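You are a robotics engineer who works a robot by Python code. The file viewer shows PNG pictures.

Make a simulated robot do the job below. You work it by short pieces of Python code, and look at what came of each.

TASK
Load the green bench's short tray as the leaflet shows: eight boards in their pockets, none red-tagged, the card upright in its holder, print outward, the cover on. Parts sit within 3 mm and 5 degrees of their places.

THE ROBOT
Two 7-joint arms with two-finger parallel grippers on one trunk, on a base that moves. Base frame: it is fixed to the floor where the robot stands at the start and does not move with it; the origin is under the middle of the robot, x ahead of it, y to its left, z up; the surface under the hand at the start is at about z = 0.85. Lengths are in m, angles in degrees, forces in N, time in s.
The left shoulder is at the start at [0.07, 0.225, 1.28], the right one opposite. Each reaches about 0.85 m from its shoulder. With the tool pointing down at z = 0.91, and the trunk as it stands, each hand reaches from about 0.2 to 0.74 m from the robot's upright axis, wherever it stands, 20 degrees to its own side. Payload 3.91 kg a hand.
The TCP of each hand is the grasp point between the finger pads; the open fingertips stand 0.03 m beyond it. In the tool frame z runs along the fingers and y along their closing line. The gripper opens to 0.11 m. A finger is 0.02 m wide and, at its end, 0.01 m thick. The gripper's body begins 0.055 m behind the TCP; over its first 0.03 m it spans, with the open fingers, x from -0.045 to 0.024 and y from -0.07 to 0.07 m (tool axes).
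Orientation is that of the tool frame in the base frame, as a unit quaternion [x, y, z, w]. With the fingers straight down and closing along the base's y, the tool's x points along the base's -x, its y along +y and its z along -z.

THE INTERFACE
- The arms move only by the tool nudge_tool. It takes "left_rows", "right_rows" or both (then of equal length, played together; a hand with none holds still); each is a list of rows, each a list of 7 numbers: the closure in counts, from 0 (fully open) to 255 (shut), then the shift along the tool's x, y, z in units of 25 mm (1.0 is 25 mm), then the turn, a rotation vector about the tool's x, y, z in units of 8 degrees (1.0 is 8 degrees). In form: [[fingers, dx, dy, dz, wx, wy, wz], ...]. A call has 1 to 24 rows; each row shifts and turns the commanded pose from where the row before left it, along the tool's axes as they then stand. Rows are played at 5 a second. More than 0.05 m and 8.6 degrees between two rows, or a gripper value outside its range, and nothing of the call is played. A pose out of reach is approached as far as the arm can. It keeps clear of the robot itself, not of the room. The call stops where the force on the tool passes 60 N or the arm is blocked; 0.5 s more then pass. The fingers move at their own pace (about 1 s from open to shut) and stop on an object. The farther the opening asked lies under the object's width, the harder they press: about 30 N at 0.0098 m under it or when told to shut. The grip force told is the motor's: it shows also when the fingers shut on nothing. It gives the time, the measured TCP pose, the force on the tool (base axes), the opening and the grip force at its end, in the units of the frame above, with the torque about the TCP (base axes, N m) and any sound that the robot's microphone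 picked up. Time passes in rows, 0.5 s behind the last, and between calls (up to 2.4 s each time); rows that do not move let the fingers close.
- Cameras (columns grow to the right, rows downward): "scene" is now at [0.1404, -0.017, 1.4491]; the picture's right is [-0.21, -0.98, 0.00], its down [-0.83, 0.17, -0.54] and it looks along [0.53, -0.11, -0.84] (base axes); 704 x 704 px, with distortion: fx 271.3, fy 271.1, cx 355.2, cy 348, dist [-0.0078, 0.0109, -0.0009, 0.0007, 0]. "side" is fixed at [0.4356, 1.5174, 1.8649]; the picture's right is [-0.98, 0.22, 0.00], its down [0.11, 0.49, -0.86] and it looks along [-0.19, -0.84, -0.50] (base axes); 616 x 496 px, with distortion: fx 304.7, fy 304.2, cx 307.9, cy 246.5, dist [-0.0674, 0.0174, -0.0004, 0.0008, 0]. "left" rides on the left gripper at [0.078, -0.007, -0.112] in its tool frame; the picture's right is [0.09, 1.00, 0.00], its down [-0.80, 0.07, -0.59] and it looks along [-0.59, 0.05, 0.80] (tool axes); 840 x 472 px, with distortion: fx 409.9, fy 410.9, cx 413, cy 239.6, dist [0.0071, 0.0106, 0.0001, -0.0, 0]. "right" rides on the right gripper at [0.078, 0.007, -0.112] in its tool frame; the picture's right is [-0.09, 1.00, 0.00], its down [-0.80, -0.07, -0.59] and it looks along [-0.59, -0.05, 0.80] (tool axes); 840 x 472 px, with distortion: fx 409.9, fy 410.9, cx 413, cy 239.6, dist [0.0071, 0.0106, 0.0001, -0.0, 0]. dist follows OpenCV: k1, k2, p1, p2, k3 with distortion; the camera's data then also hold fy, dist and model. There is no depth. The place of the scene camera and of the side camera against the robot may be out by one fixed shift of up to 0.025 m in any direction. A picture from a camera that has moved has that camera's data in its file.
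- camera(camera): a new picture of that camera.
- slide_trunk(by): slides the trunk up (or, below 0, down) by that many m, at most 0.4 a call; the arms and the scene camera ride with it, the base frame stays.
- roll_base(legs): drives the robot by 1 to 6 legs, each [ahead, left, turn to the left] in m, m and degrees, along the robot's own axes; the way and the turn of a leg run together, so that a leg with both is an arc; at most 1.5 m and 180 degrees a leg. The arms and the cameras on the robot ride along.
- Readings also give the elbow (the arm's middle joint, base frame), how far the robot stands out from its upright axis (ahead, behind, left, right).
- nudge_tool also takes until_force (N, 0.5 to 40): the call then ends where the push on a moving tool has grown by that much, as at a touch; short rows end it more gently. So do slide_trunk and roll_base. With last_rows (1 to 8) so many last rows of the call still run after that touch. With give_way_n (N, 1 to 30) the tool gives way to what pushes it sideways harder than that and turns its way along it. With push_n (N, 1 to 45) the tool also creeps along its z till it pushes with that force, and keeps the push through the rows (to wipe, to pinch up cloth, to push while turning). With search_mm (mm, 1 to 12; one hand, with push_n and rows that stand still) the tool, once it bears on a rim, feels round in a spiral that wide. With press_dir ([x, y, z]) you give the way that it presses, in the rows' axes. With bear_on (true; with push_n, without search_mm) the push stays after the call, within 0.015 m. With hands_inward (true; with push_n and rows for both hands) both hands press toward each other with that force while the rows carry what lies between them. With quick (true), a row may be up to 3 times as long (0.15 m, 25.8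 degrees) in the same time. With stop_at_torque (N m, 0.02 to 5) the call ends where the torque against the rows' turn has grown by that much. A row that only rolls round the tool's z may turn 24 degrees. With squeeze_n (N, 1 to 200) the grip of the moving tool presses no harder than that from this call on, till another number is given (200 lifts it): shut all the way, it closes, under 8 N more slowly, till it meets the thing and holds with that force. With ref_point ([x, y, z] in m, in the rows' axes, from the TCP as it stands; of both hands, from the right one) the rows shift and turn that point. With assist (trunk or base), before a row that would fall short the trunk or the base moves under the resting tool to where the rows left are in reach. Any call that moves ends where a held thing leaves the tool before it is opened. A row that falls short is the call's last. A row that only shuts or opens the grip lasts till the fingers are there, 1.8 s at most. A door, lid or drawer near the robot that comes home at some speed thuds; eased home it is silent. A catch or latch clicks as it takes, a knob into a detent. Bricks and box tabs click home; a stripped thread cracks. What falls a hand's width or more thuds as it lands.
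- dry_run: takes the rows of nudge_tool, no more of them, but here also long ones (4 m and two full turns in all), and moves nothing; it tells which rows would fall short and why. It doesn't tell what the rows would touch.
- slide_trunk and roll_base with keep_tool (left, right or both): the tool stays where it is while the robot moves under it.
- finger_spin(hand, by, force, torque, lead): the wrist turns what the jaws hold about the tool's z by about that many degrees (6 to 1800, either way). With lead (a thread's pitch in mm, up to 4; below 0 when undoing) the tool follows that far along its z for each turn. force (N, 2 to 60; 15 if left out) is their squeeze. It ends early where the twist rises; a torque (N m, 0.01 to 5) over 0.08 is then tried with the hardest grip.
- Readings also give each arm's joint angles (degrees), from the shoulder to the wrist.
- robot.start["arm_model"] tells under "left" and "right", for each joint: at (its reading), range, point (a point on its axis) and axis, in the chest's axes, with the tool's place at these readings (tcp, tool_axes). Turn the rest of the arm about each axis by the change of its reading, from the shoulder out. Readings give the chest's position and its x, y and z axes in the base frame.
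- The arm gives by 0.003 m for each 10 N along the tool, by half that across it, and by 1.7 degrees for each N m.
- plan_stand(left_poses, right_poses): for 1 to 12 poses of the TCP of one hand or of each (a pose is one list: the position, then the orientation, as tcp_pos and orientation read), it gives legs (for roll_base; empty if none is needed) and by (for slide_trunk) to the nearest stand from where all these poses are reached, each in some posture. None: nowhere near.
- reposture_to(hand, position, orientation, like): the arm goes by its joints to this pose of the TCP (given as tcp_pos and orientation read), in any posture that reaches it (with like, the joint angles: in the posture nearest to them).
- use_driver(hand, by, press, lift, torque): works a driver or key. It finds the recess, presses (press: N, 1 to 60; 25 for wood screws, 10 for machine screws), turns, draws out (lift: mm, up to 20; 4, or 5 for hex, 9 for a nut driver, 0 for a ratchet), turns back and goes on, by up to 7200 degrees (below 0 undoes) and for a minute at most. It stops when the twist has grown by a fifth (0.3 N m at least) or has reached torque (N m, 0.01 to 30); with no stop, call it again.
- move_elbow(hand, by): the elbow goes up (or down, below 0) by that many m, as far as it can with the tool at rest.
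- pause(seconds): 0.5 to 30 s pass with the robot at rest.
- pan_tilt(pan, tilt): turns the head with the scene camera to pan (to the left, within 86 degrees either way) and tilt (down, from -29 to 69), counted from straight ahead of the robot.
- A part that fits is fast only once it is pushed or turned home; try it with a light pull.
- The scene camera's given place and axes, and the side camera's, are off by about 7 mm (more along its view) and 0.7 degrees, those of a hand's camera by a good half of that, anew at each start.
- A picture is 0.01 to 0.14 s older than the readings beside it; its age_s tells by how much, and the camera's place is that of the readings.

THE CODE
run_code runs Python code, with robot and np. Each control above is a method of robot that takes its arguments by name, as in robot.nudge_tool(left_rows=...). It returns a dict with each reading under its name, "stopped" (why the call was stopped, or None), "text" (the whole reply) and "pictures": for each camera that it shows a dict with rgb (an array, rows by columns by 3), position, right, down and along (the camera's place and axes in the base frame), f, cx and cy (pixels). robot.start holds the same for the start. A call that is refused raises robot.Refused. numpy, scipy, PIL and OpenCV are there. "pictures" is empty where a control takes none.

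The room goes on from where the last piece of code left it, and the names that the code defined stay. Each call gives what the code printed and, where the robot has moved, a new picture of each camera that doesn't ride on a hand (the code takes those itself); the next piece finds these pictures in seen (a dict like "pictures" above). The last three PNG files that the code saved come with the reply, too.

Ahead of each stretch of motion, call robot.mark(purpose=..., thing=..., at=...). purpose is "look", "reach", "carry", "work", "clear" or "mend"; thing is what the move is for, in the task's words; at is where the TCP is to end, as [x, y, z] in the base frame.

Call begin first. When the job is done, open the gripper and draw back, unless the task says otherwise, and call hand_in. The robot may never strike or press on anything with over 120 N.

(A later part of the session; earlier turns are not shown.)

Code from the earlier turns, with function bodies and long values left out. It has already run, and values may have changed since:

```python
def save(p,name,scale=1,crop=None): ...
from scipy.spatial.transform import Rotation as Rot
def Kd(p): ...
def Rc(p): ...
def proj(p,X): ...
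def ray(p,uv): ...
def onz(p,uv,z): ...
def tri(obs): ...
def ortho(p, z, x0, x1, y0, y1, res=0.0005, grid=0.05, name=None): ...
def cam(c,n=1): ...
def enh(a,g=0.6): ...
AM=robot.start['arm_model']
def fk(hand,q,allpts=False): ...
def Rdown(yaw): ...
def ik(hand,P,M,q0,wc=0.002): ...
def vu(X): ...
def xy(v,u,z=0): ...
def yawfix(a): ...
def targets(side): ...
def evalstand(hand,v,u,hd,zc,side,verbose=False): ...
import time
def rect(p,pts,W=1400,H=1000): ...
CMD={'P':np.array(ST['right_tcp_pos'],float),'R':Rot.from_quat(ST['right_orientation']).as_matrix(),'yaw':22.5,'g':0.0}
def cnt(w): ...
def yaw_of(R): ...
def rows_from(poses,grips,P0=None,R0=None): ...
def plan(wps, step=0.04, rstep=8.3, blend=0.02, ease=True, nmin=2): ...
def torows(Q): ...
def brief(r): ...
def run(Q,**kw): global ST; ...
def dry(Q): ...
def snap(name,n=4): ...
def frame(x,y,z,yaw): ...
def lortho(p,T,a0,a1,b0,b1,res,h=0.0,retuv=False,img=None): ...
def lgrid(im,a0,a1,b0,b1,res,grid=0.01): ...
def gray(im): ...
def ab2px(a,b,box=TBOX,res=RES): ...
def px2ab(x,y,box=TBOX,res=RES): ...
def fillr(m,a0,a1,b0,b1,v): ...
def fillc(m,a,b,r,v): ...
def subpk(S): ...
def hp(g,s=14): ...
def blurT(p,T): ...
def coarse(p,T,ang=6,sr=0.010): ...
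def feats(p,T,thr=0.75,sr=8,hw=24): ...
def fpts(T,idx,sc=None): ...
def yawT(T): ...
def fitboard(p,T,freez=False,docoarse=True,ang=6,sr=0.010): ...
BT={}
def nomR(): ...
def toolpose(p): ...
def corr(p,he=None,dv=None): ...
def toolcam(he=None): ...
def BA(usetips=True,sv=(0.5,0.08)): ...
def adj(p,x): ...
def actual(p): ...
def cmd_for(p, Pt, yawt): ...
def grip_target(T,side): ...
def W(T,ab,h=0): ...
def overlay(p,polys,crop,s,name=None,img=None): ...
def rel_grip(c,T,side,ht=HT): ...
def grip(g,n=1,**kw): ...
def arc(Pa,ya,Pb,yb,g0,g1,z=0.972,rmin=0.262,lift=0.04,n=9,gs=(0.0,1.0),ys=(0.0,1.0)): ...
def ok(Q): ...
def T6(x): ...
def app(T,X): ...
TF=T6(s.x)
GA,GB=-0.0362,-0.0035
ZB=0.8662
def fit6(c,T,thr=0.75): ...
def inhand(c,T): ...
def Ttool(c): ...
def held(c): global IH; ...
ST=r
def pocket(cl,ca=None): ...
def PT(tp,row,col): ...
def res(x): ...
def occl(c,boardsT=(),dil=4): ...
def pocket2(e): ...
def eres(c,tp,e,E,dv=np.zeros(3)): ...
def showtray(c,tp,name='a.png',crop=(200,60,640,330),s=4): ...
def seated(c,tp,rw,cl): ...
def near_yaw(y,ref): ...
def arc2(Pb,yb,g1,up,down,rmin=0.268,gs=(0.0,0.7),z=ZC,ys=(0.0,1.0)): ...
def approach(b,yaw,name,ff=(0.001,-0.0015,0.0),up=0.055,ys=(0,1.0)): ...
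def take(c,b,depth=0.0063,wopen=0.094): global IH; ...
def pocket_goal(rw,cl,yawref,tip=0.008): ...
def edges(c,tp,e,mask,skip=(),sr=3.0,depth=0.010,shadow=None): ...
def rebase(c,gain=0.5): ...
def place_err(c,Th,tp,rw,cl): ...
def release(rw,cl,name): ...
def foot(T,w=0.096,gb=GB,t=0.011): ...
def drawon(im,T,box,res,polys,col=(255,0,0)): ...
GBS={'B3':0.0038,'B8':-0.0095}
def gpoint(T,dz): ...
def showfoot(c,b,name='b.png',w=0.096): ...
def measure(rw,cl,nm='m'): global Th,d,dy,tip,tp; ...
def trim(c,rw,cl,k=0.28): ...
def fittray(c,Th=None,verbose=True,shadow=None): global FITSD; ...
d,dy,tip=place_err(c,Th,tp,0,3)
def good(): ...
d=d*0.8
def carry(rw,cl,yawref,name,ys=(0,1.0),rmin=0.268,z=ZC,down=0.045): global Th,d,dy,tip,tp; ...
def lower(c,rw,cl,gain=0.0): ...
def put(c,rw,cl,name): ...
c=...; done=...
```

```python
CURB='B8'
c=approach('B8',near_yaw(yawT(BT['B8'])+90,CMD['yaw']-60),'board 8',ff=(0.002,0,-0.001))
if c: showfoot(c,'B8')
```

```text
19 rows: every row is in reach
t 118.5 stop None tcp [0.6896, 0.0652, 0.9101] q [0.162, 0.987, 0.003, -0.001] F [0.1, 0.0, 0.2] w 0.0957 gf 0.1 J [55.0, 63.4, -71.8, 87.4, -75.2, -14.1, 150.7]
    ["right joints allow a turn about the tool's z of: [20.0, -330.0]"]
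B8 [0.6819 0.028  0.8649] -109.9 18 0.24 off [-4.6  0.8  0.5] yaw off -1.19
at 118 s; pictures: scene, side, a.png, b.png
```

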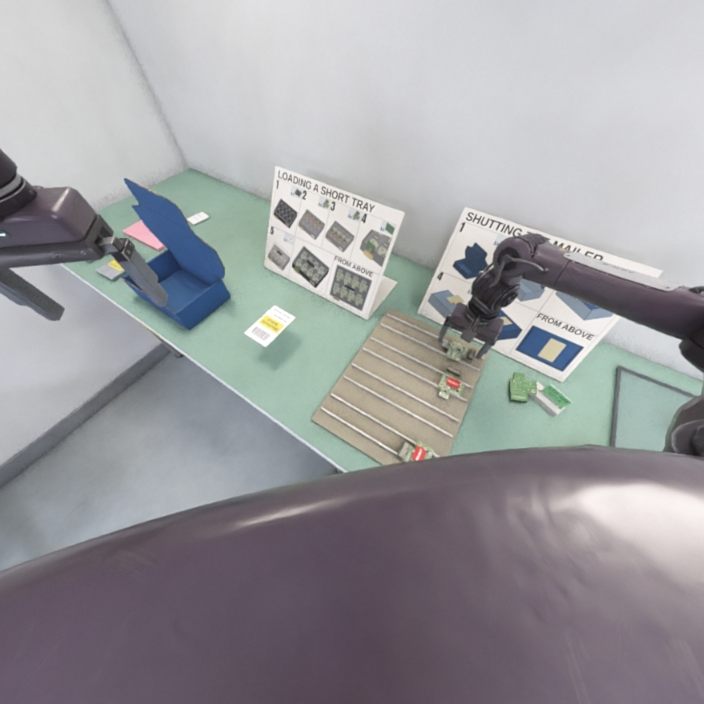

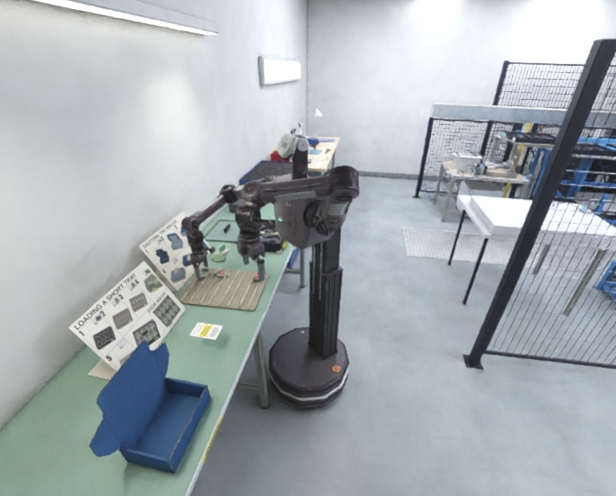

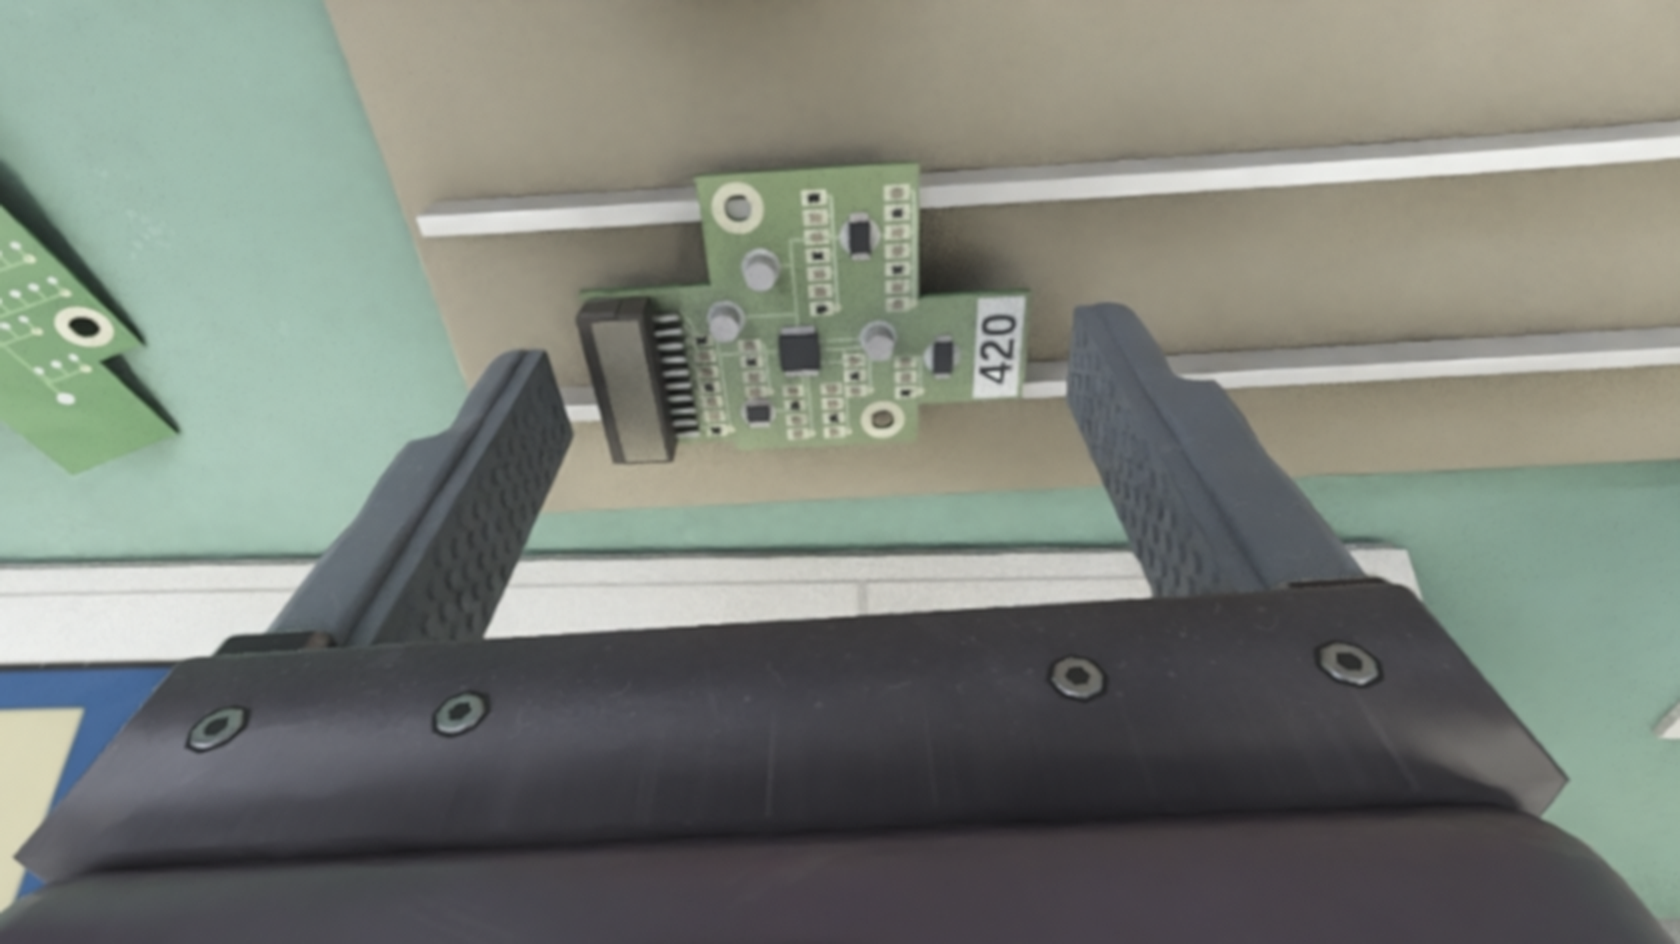

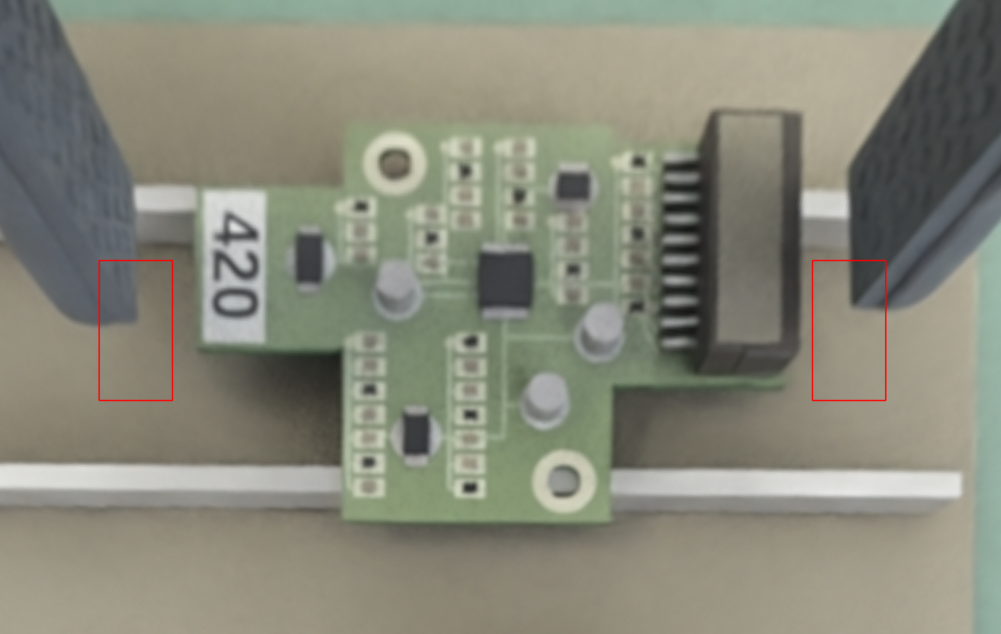

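```python
GBS['B8']=-0.007
if take(c,'B8',depth=0.0062):
    c=carry(1,1,-293,'board 8',rmin=0.262,z=0.978)
    if c: c,done=put(c,1,1,'board 8'); print(done)
```

```text
t 120.1 stop None tcp [0.6869, 0.0664, 0.8911] q [0.171, 0.985, -0.001, 0.001] F [-0.8, -0.4, -0.3] w 0.0957 gf 0.0 J [53.3, 62.2, -72.4, 85.7, -72.8, -15.3, 150.7]
    ["right joints allow a turn about the tool's z of: [20.0, -330.0]"]
t 121.3 stop None tcp [0.6874, 0.0651, 0.8913] q [0.171, 0.985, -0.002, -0.001] F [0.4, 0.6, 0.0] w 0.0874 gf 10.1 J [53.4, 62.1, -72.4, 85.3, -73.0, -15.1, 150.5]
    ["right joints allow a turn about the tool's z of: [20.0, -330.0]"]
in hand mm [-2.02 -0.28 24.8 ] yaw-rel -90.17 pitch,roll [-0.17  0.04]
   n 18 rms 0.31
21 rows: every row is in reach
t 126.0 stop None tcp [0.2525, -0.2293, 0.9267] q [-0.553, 0.833, 0.002, 0.0] F [-0.1, 0.3, -0.3] w 0.0874 gf 10.5 J [27.9, 127.3, -131.4, 122.0, 6.5, 0.8, 21.6]
    ["right joints allow a turn about the tool's z of: [160.0, -200.0]"]
in hand mm [-1.95 -0.33 24.73] yaw-rel -90.19 pitch,roll [0.29 0.03]
   n 19 rms 0.33
tray [ 421.98 -214.83  884.95  -22.66] n 142 rms px 0.46 sd [0.05 0.04 0.06 0.02]
need a,b mm [ 2.59 -0.26] yaw 0.36 tips over insert 9.5 board over 14.7
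t 127.0 stop None tcp [0.2545, -0.2294, 0.9183] q [-0.557, 0.831, 0.001, 0.001] F [0.2, 0.2, 1.5] w 0.0874 gf 10.6 J [29.0, 125.5, -132.3, 120.6, 7.0, 0.3, 21.7]
    ["right joints allow a turn about the tool's z of: [160.0, -200.0]"]
in hand mm [-1.94 -0.33 24.73] yaw-rel -90.19 pitch,roll [ 0.04 -0.04]
   n 19 rms 0.36
tray [ 423.18 -217.19  884.47  -22.69] n 125 rms px 0.39 sd [0.09 0.04 0.09 0.02]
need a,b mm [-0.06  1.  ] yaw -0.11 tips over insert 1.3 board over 6.6
t 127.8 stop None tcp [0.2546, -0.2291, 0.9178] q [-0.556, 0.831, 0.0, 0.001] F [0.5, 0.2, 1.3] w 0.0874 gf 10.1 J [29.0, 125.5, -132.3, 120.9, 7.1, 0.0, 21.6]
    ["right joints allow a turn about the tool's z of: [160.0, -200.0]"]
in hand mm [-1.93 -0.33 24.71] yaw-rel -90.19 pitch,roll [0.12 0.01]
   n 19 rms 0.35
tray [ 422.39 -214.36  885.28  -22.62] n 130 rms px 0.36 sd [0.07 0.04 0.08 0.02]
need a,b mm [ 1.15 -0.16] yaw -0.14 tips over insert 1.4 board over 6.6
False
at 128 s; pictures: scene, side, b.png, c.png
```

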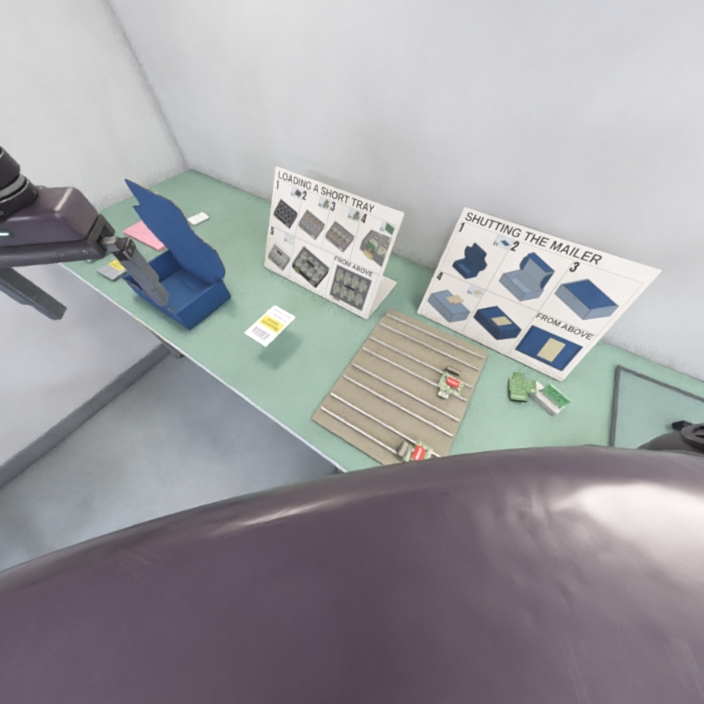

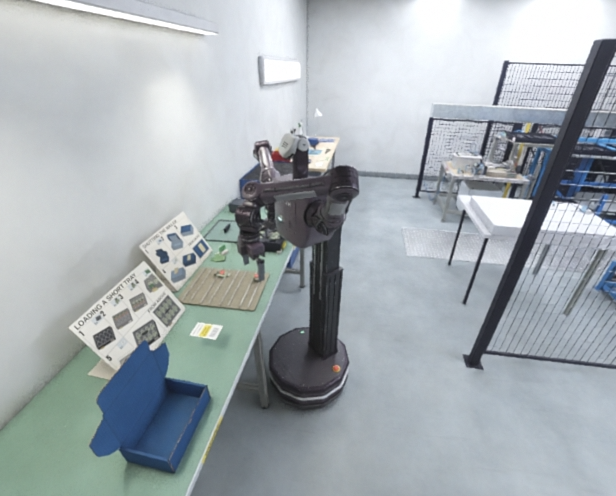

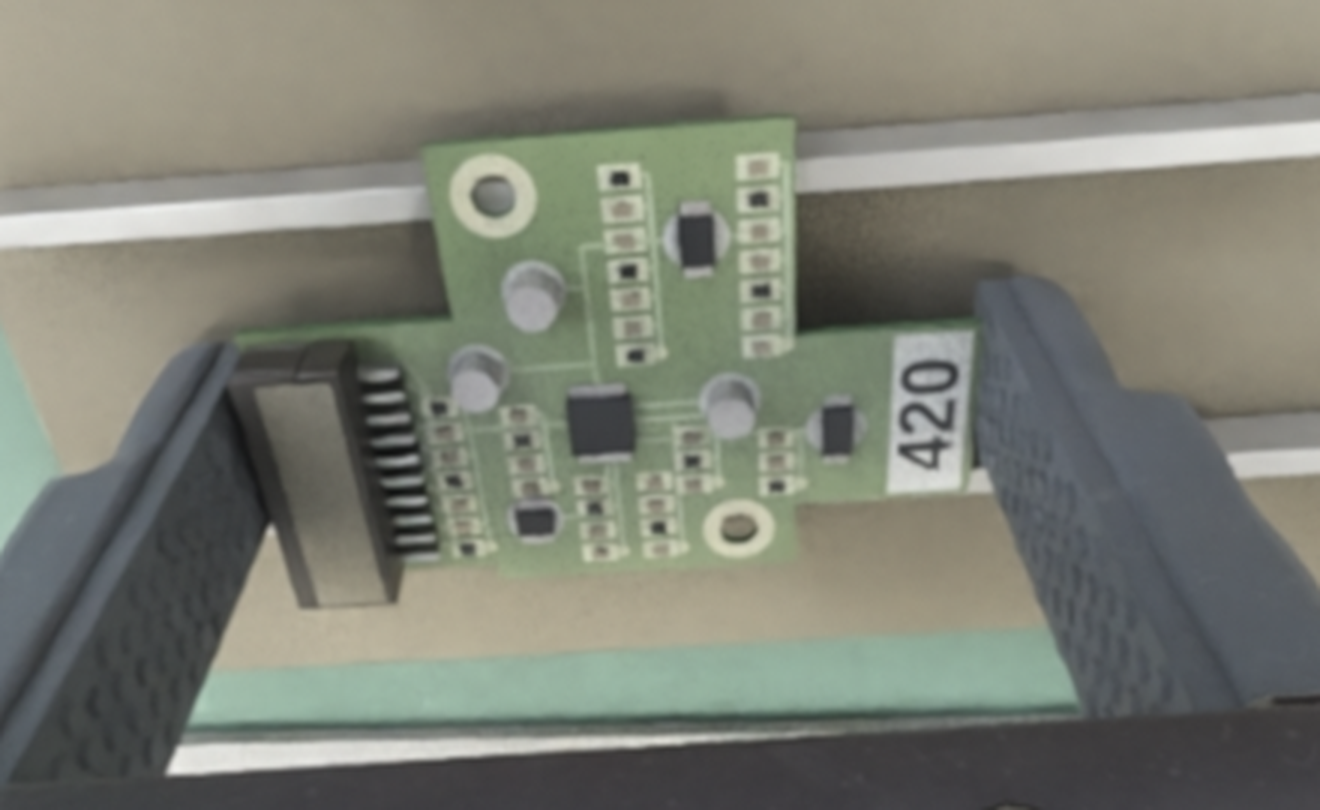

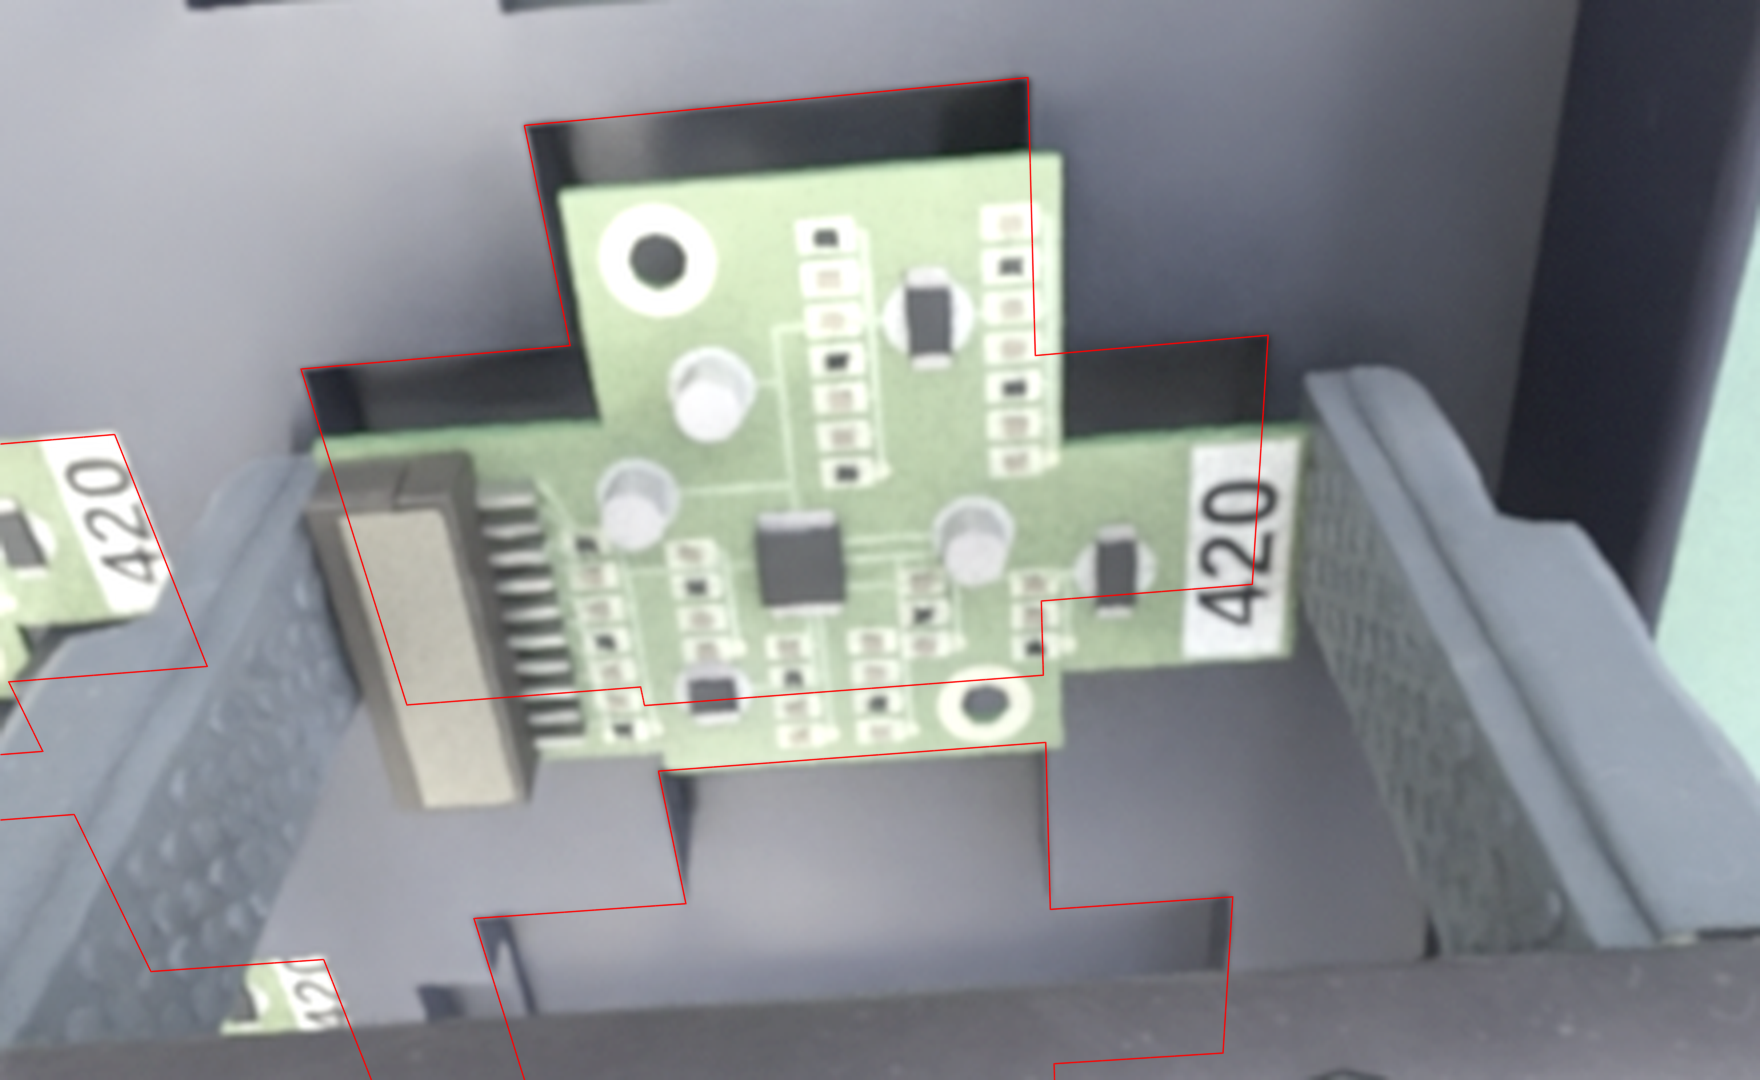

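```python
c=trim(c,1,1,0.75)
if good(): c=release(1,1,'board 8')
```

```text
t 128.2 stop None tcp [0.2547, -0.2292, 0.9179] q [-0.557, 0.831, 0.001, 0.0] F [-1.9, 1.6, 2.2] w 0.0873 gf 10.6 J [28.9, 125.5, -132.2, 120.9, 6.9, 0.1, 21.7]
    ["right joints allow a turn about the tool's z of: [160.0, -200.0]"]
in hand mm [-1.94 -0.33 24.73] yaw-rel -90.2 pitch,roll [0.18 0.04]
   n 19 rms 0.34
tray [ 422.5  -214.42  885.24  -22.66] n 129 rms px 0.26 sd [0.07 0.04 0.08 0.02]
need a,b mm [ 1.13 -0.11] yaw -0.18 tips over insert 1.5 board over 6.8
at 128 s; pictures: scene, side
```

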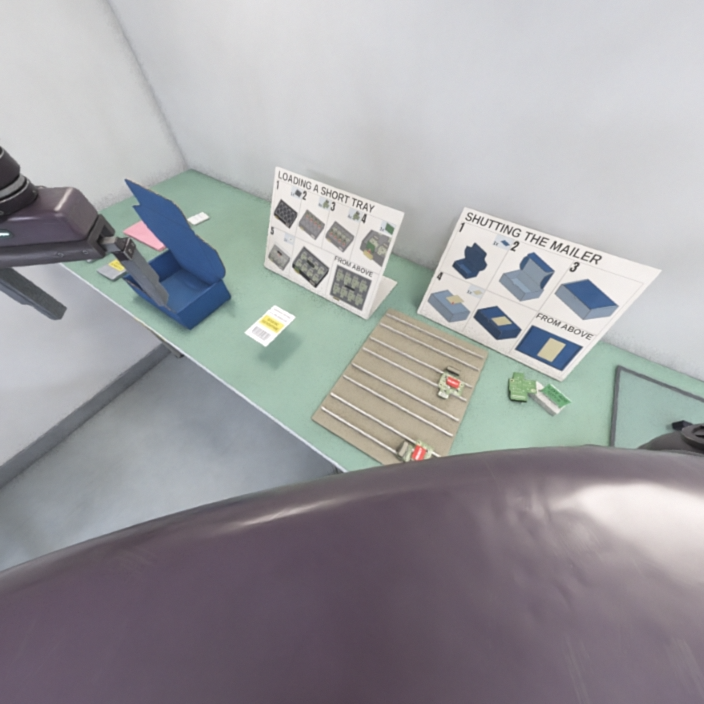

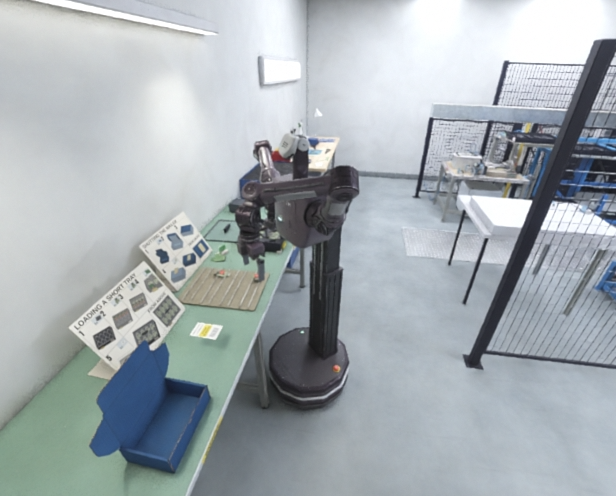

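```python
run(np.array([np.r_[CMD['P']+[0,0,0.0012],CMD['yaw'],255]]*2)); c=measure(1,1)
if good(): c=release(1,1,'board 8')
```

```text
t 129.4 stop None tcp [0.2557, -0.2292, 0.9187] q [-0.557, 0.831, 0.001, 0.0] F [-0.8, -0.4, 0.7] w 0.0873 gf 10.4 J [28.8, 125.5, -131.8, 120.8, 6.7, 0.2, 21.8]
    ["right joints allow a turn about the tool's z of: [160.0, -200.0]"]
in hand mm [-1.94 -0.33 24.74] yaw-rel -90.2 pitch,roll [0.21 0.12]
   n 19 rms 0.35
tray [ 421.67 -215.22  885.07  -22.66] n 133 rms px 0.34 sd [0.04 0.04 0.06 0.02]
need a,b mm [-0.97 -0.09] yaw -0.15 tips over insert 1.4 board over 6.6
at 129 s; pictures: scene, side
```

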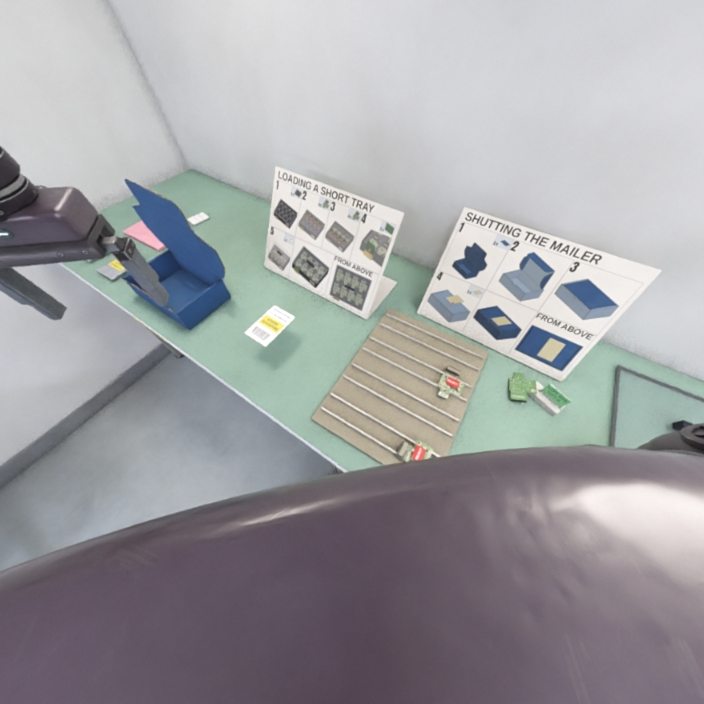

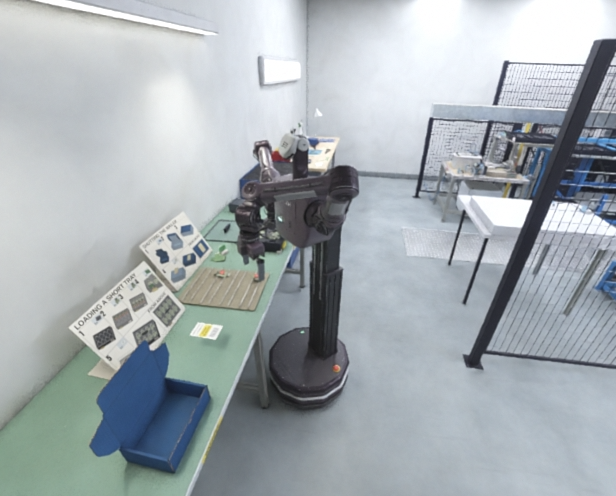

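```python
c=release(1,1,'board 8'); save(c,'a.png',2)
```

```text
t 130.1 stop None tcp [0.2557, -0.2288, 0.9191] q [-0.557, 0.831, 0.002, 0.0] F [-0.7, 0.7, -0.5] w 0.0934 gf 0.0 J [28.7, 125.6, -131.7, 120.9, 6.6, 0.2, 21.9]
    ["right joints allow a turn about the tool's z of: [160.0, -200.0]"]
tray [ 421.62 -215.27  885.32  -22.69] n 126 rms px 0.3 sd [0.04 0.04 0.05 0.02]
seat (1, 1) a,b,z mm [ 0.49  0.29 -9.57] yaw,pitch,roll [ 0.6  -0.29 -0.16] n 17 0.32
at 130 s; pictures: scene, side, b.png, a.png
```

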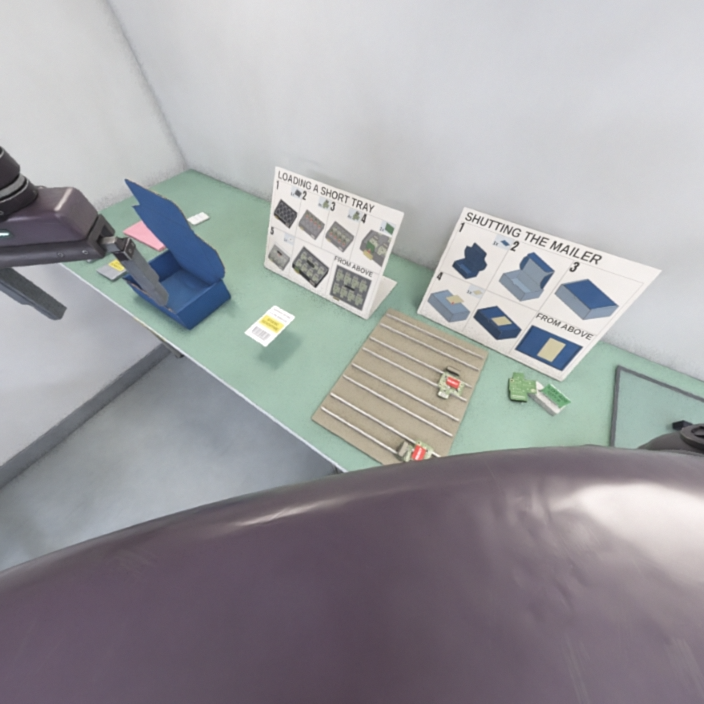

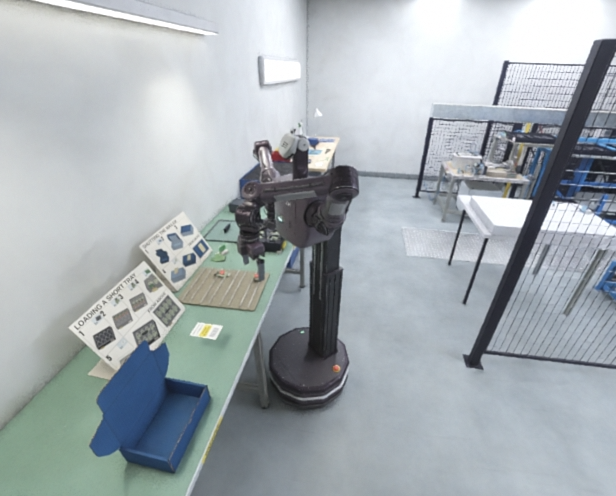

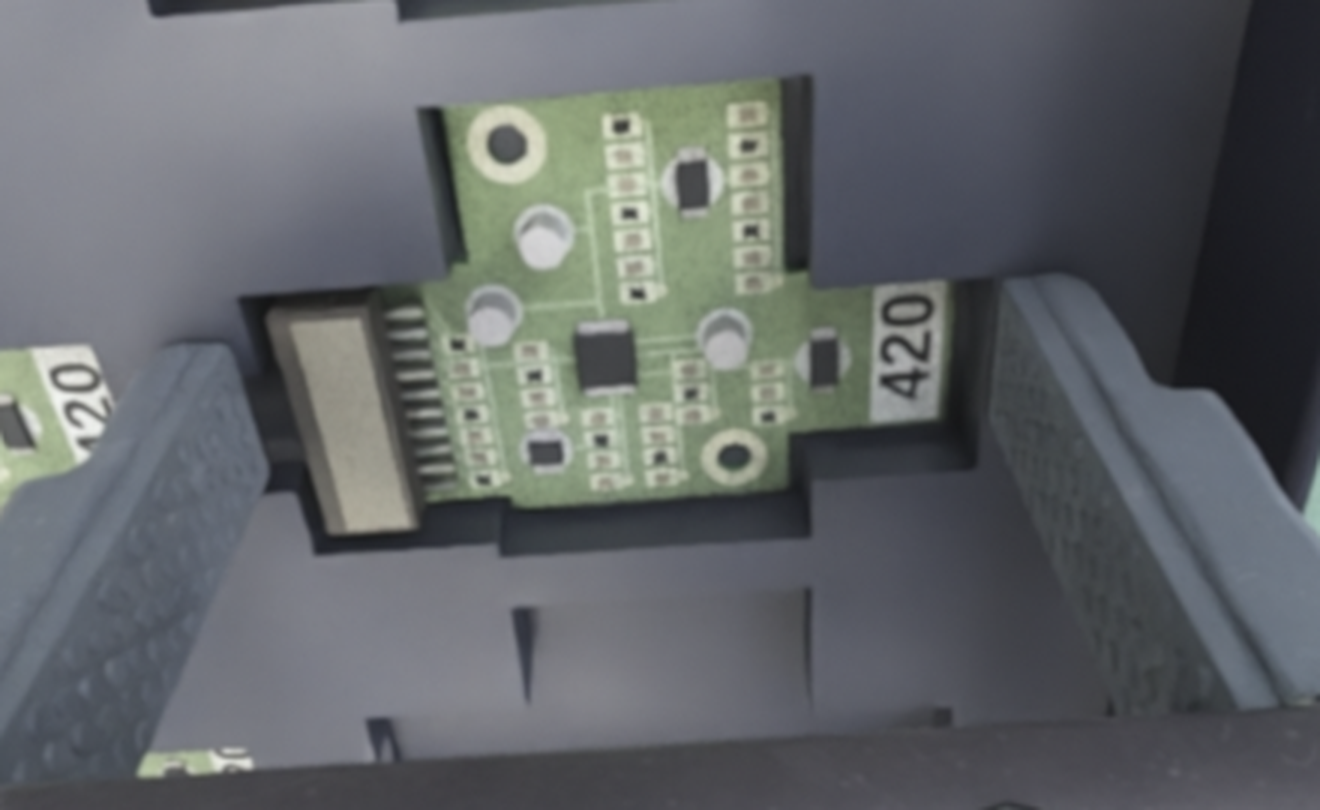

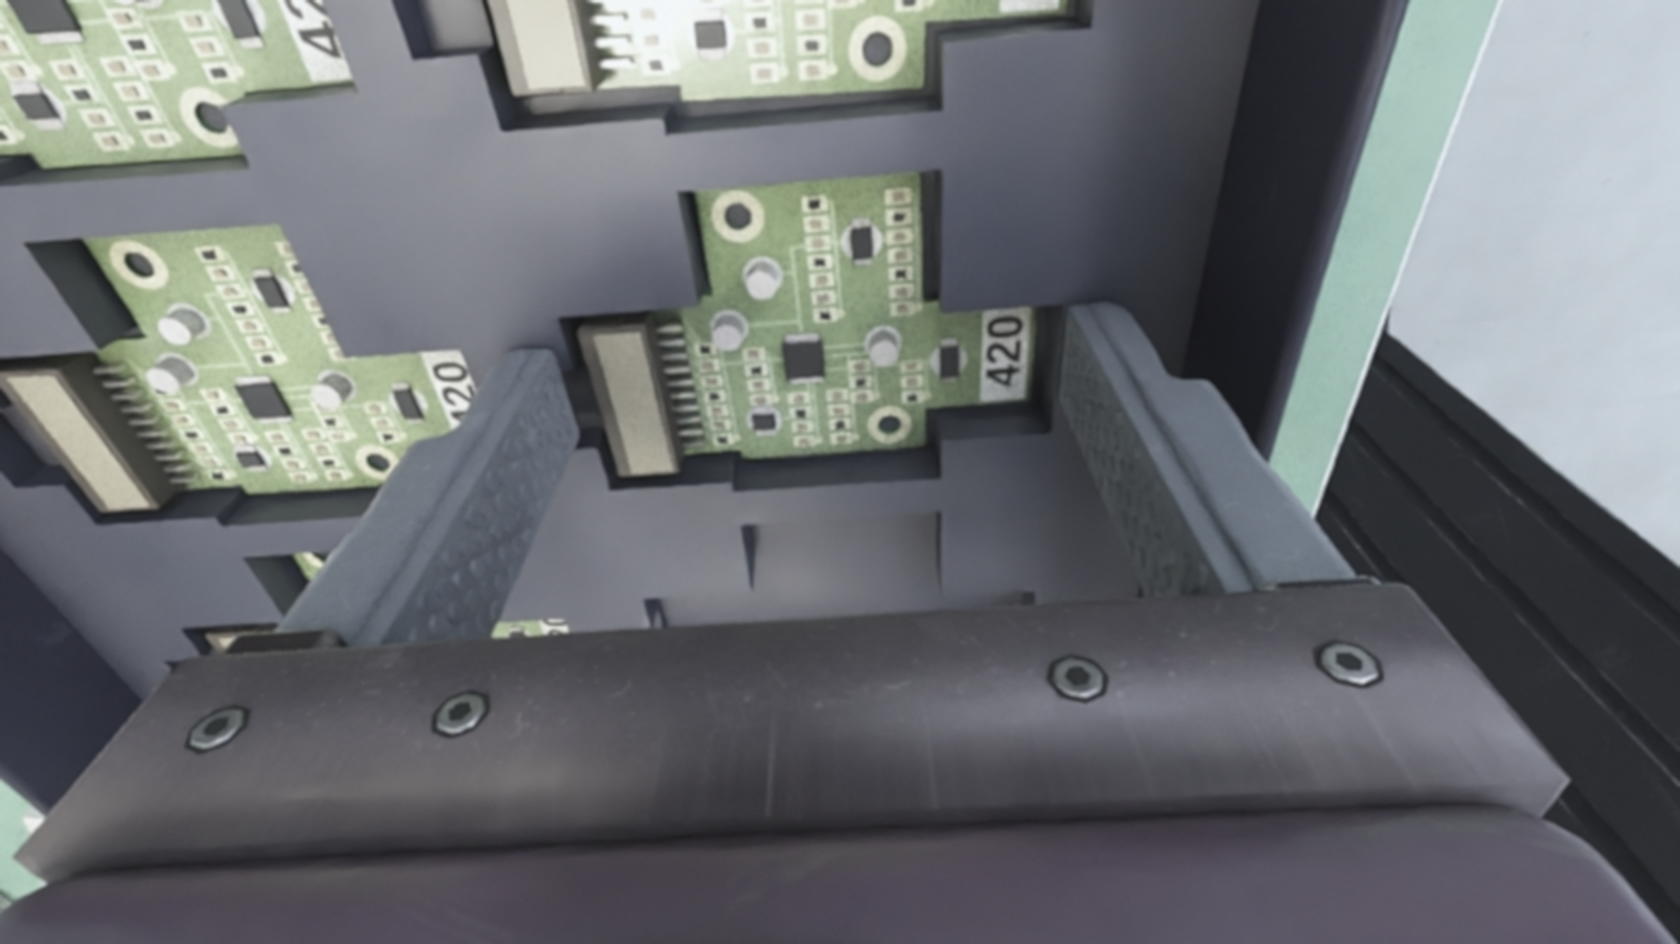

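```python
def rod(a,t):
    K=np.array([[0,-a[2],a[1]],[a[2],0,-a[0]],[-a[1],a[0],0]]); return np.eye(3)+np.sin(t)*K+(1-np.cos(t))*K@K
MOD={h:dict(ax=np.array(AM[h]['axis'])/np.linalg.norm(AM[h]['axis'],axis=1,keepdims=True),pt=np.array(AM[h]['point']),at=np.array(AM[h]['at']),rg=np.array(AM[h]['range']),tcp=np.array(AM[h]['tcp']),M=np.array(AM[h]['tool_axes']).T) for h in AM}
def fkj(h,q):
    m=MOD[h]; R=np.eye(3); t=np.zeros(3); A=[];Pp=[]
    for i in range(7):
        A.append(R@m['ax'][i]); Pp.append(R@m['pt'][i]+t); Ri=rod(m['ax'][i],np.radians(q[i]-m['at'][i])); t=R@(m['pt'][i]-Ri@m['pt'][i])+t; R=R@Ri
    P=R@m['tcp']+t; A=np.array(A); Pp=np.array(Pp)
    return P,R@m['M'],np.r_[np.cross(A,P-Pp).T,A.T],Pp
CH=np.array(ST['chest position']); CA=np.array(ST['chest axes']).T
def ikf(h,T,q,n=12):
    m=MOD[h]; P=CA.T@(T[:3,3]-CH); M=CA.T@T[:3,:3]; q=np.array(q,float); mid=m['rg'].mean(1); hf=(m['rg'][:,1]-m['rg'][:,0])/2
    for it in range(n):
        p,R,J,Pp=fkj(h,q); E=M@R.T; w=0.5*np.array([E[2,1]-E[1,2],E[0,2]-E[2,0],E[1,0]-E[0,1]]); e=np.r_[P-p,w*0.25]; J=J*np.r_[1,1,1,.25,.25,.25][:,None]
        Ji=J.T@np.linalg.inv(J@J.T+1e-5*np.eye(6)); g=-((q-mid)/hf)**5*0.15
        dq=Ji@e+(np.eye(7)-Ji@J)@g*(it<n-3); dq*=min(1,0.35/np.abs(dq).max()+1e-12); q=np.clip(q+np.degrees(dq),m['rg'][:,0],m['rg'][:,1])
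    p,R,J,Pp=fkj(h,q); err=np.linalg.norm(P-p)+0.25*np.linalg.norm(R-M)
    return q,err,np.min(np.minimum(q-m['rg'][:,0],m['rg'][:,1]-q)),Pp@CA.T+CH
def mk(R,P): T=np.eye(4); T[:3,:3]=R; T[:3,3]=P; return T
def interp(Ta,Tb,t): return mk(Ta[:3,:3]@Rot.from_rotvec(t*Rot.from_matrix(Ta[:3,:3].T@Tb[:3,:3]).as_rotvec()).as_matrix(),Ta[:3,3]*(1-t)+Tb[:3,3]*t)
def follow(h,Ts,q,n=7):
    mg=999; zmin=9
    for Ta,Tb in zip(Ts[:-1],Ts[1:]):
        for t in np.linspace(0,1,n+1)[1:]:
            q,e,m_,Pp=ikf(h,interp(Ta,Tb,t),q,6); mg=min(mg,m_ if e<0.004 else -100*e-1); zmin=min(zmin,Pp[3:6,2].min())
    return q,mg,zmin
def ang(Ta,Tb): return np.degrees(Rot.from_matrix(Ta[:3,:3].T@Tb[:3,:3]).magnitude())
# right tool at the fallen board: closing along the board, upright about that line
def fallen_tool(TF,gb=-0.005,depth=0.004):
    a=TF[:3,0]; z=np.array([0,0,-1.]); z=z-a*(z@a); z/=np.linalg.norm(z); y=a*np.sign(a@Rdown(80)[:,1]); x=np.cross(y,z)
    return mk(np.c_[x,y,z],app(TF,[GA,gb,0])+z*(depth-0.03))
TRf=fallen_tool(TF); IHR=np.linalg.inv(TRf)@TF; print(TRf.round(3),IHR.round(3))
def IHLf(sg): # board in the left tool, held across its body
    R=np.array([[sg,0,0],[0,-sg,0],[0,0,-1.]]); return mk(R,np.array([0,0,0.023])-R@np.array([-0.036,-0.0089,0]))
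qR0=np.array(ST['right_joint angles']); qL0=np.array(ST['left_joint angles']); TL0=mk(Rot.from_quat(ST['left_orientation']).as_matrix(),ST['left_tcp_pos'])
TRup=TRf.copy(); TRup[2,3]+=0.10
qRf,mg,_=follow('right',[Ttool(c),mk(c['Rt'],[0.45,-0.2,0.98]),TRup],qR0); print(qRf.round(0),mg)
TPUT=frame(0.545,0.305,ZB,-20)
res_=[]; t0=time.time()
for (px,py,pz) in ((0.56,0.30,1.05),(0.52,0.33,1.05)):
  for az in (90,110,130):
    for el in (0,25):
      n=np.array([np.cos(np.radians(az))*np.cos(np.radians(el)),np.sin(np.radians(az))*np.cos(np.radians(el)),np.sin(np.radians(el))])
      e1=np.cross(n,[0,0,1]); e1/=np.linalg.norm(e1); e2=np.cross(n,e1)
      for sp in range(0,360,45):
        a=e1*np.cos(np.radians(sp))+e2*np.sin(np.radians(sp)); RB=np.c_[a,np.cross(n,a),n]; TB=mk(RB,np.array([px,py,pz])-RB@[GA,-0.006,0])
        TR_=TB@np.linalg.inv(IHR)
        if ang(TRup,TR_)>150: continue
        qr,mr,zr=follow('right',[TRup,TR_],qRf)
        if mr<3: continue
        for sg in (1,-1):
            TL_=TB@np.linalg.inv(IHLf(sg)); TLp=TPUT@np.linalg.inv(IHLf(sg))
            ql,ml,zl=follow('left',[TL0,TL_],qL0); ql2,ml2,_=follow('left',[TL_,TLp],ql)
            res_.append((min(mr,ml,ml2),(px,py,pz),az,el,sp,sg,round(mr),round(ml),round(ml2),round(ang(TRup,TR_)),round(ang(TL0,TL_)),round(ang(TL_,TLp)),qr.round(0),ql.round(0),ql2.round(0),round(zr,2),round(zl,2)))
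res_.sort(key=lambda r:-r[0]); print(time.time()-t0,len(res_))
for r_ in res_[:14]: print(r_[1:])
```

```text
[[-0.174 -0.978 -0.116  0.615]
 [-0.985  0.173  0.021 -0.097]
 [ 0.     0.118 -0.993  0.882]
 [ 0.     0.     0.     1.   ]] [[ 0.    -0.936  0.352 -0.005]
 [ 1.    -0.    -0.     0.036]
 [-0.     0.352  0.936  0.028]
 [ 0.     0.     0.     1.   ]]
[ -3.  96. -19. 100. -72.   7.  42.] 11.82958668253086
8.171845436096191 62
((0.52, 0.33, 1.05), 90, 0, 90, 1, 19, -38, -56, 142, 134, 132, array([ 25.,  63., -58., 105., -20.,  49., -51.]), array([-66., 147.,  32.,  93.,  58.,  45.,  87.]), array([-66., 147.,  53., 108., -45.,  -6., -25.]), np.float64(1.05), np.float64(1.18))
((0.56, 0.3, 1.05), 90, 0, 90, 1, 23, -45, -56, 142, 134, 132, array([ 28.,  64., -57.,  98., -23.,  56., -52.]), array([-66., 147.,  36.,  89.,  58.,  42.,  89.]), array([-66., 147.,  53., 108., -45.,  -6., -25.]), np.float64(1.05), np.float64(1.19))
((0.52, 0.33, 1.05), 90, 25, 135, 1, 27, -19, -56, 144, 91, 159, array([ 17.,  39., -67.,  78.,  44.,  80.,  23.]), array([-66., 147.,  39., 100.,  17.,  41., 119.]), array([-66., 147.,  52., 108., -45.,  -6., -25.]), np.float64(0.92), np.float64(1.21))
((0.52, 0.33, 1.05), 110, 0, 135, 1, 32, -34, -56, 130, 99, 176, array([ 35.,  50., -64.,  84., -39.,  73., -23.]), array([-66., 147.,  25., 105.,  60.,  22., 123.]), array([-66., 147.,  51., 107., -43.,  -6., -25.]), np.float64(1.0), np.float64(1.18))
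((0.52, 0.33, 1.05), 110, 25, 135, 1, 19, -12, -56, 149, 79, 176, array([ 26.,  36., -66.,  70.,  13.,  96.,  11.]), array([-66., 147.,  33., 112.,  23.,  16., 124.]), array([-66., 147.,  52., 108., -44.,  -6., -25.]), np.float64(0.92), np.float64(1.19))
((0.56, 0.3, 1.05), 90, 25, 135, 1, 28, -28, -56, 144, 91, 159, array([ 16.,  36., -58.,  71.,  49.,  87.,  35.]), array([-66., 147.,  44.,  95.,  17.,  40., 122.]), array([-66., 147.,  52., 108., -44.,  -6., -25.]), np.float64(0.91), np.float64(1.23))
((0.52, 0.33, 1.05), 90, 0, 135, 1, 24, -38, -56, 122, 108, 162, array([ 21.,  60., -65., 100.,   5.,  57.,  -0.]), array([-66., 147.,  34.,  93.,  54.,  46., 130.]), array([-66., 147.,  51., 107., -43.,  -6., -25.]), np.float64(1.0), np.float64(1.19))
((0.56, 0.3, 1.05), 110, 25, 135, 1, 13, -21, -56, 149, 79, 176, array([ 27.,  36., -61.,  64.,  11., 102.,  15.]), array([-66., 147.,  39., 107.,  21.,  15., 128.]), array([-66., 147.,  52., 107., -44.,  -6., -25.]), np.float64(0.92), np.float64(1.21))
((0.56, 0.3, 1.05), 110, 0, 135, 1, 34, -40, -56, 130, 99, 176, array([ 43.,  50., -70.,  76., -46.,  81., -30.]), array([-66., 147.,  30., 101.,  59.,  18., 125.]), array([-66., 147.,  51., 107., -42.,  -6., -25.]), np.float64(1.0), np.float64(1.19))
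((0.56, 0.3, 1.05), 90, 0, 135, 1, 28, -45, -56, 122, 108, 162, array([ 22.,  61., -63.,  95.,   6.,  63.,   4.]), array([-66., 147.,  38.,  90.,  54.,  43., 132.]), array([-66., 147.,  51., 107., -42.,  -6., -25.]), np.float64(1.0), np.float64(1.21))
((0.52, 0.33, 1.05), 90, 25, 270, -1, 3, -18, -56, 140, 124, 93, array([-30.,  17.,  -8., 109., -29.,  41., 103.]), array([-66., 147.,  38., 101.,  19.,  40.,  75.]), array([-66., 147.,  56., 108., -50.,  -8., 154.]), np.float64(0.96), np.float64(1.19))
((0.56, 0.3, 1.05), 90, 0, 270, -1, 9, -44, -56, 123, 134, 109, array([  5.,  72., -62., 122.,  29.,  16., 135.]), array([-66., 147.,  35.,  90.,  57.,  42.,  88.]), array([-66., 147.,  56., 108., -50.,  -8., 154.]), np.float64(1.05), np.float64(1.19))
((0.52, 0.33, 1.05), 90, 0, 270, -1, 13, -37, -56, 123, 134, 109, array([  5.,  68., -66., 126.,  30.,  11., 127.]), array([-66., 147.,  31.,  93.,  58.,  45.,  86.]), array([-66., 147.,  56., 108., -50.,  -8., 154.]), np.float64(1.05), np.float64(1.18))
((0.56, 0.3, 1.05), 90, 25, 225, -1, 24, -27, -56, 134, 161, 126, array([  2.,  40., -58.,  88.,  54.,  59., 113.]), array([-66., 147.,  41.,  95.,  20.,  39.,  34.]), array([-66., 147.,  57., 108., -51.,  -8., 154.]), np.float64(0.92), np.float64(1.21))
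at 130 s; pictures: none, as the robot has not moved
```

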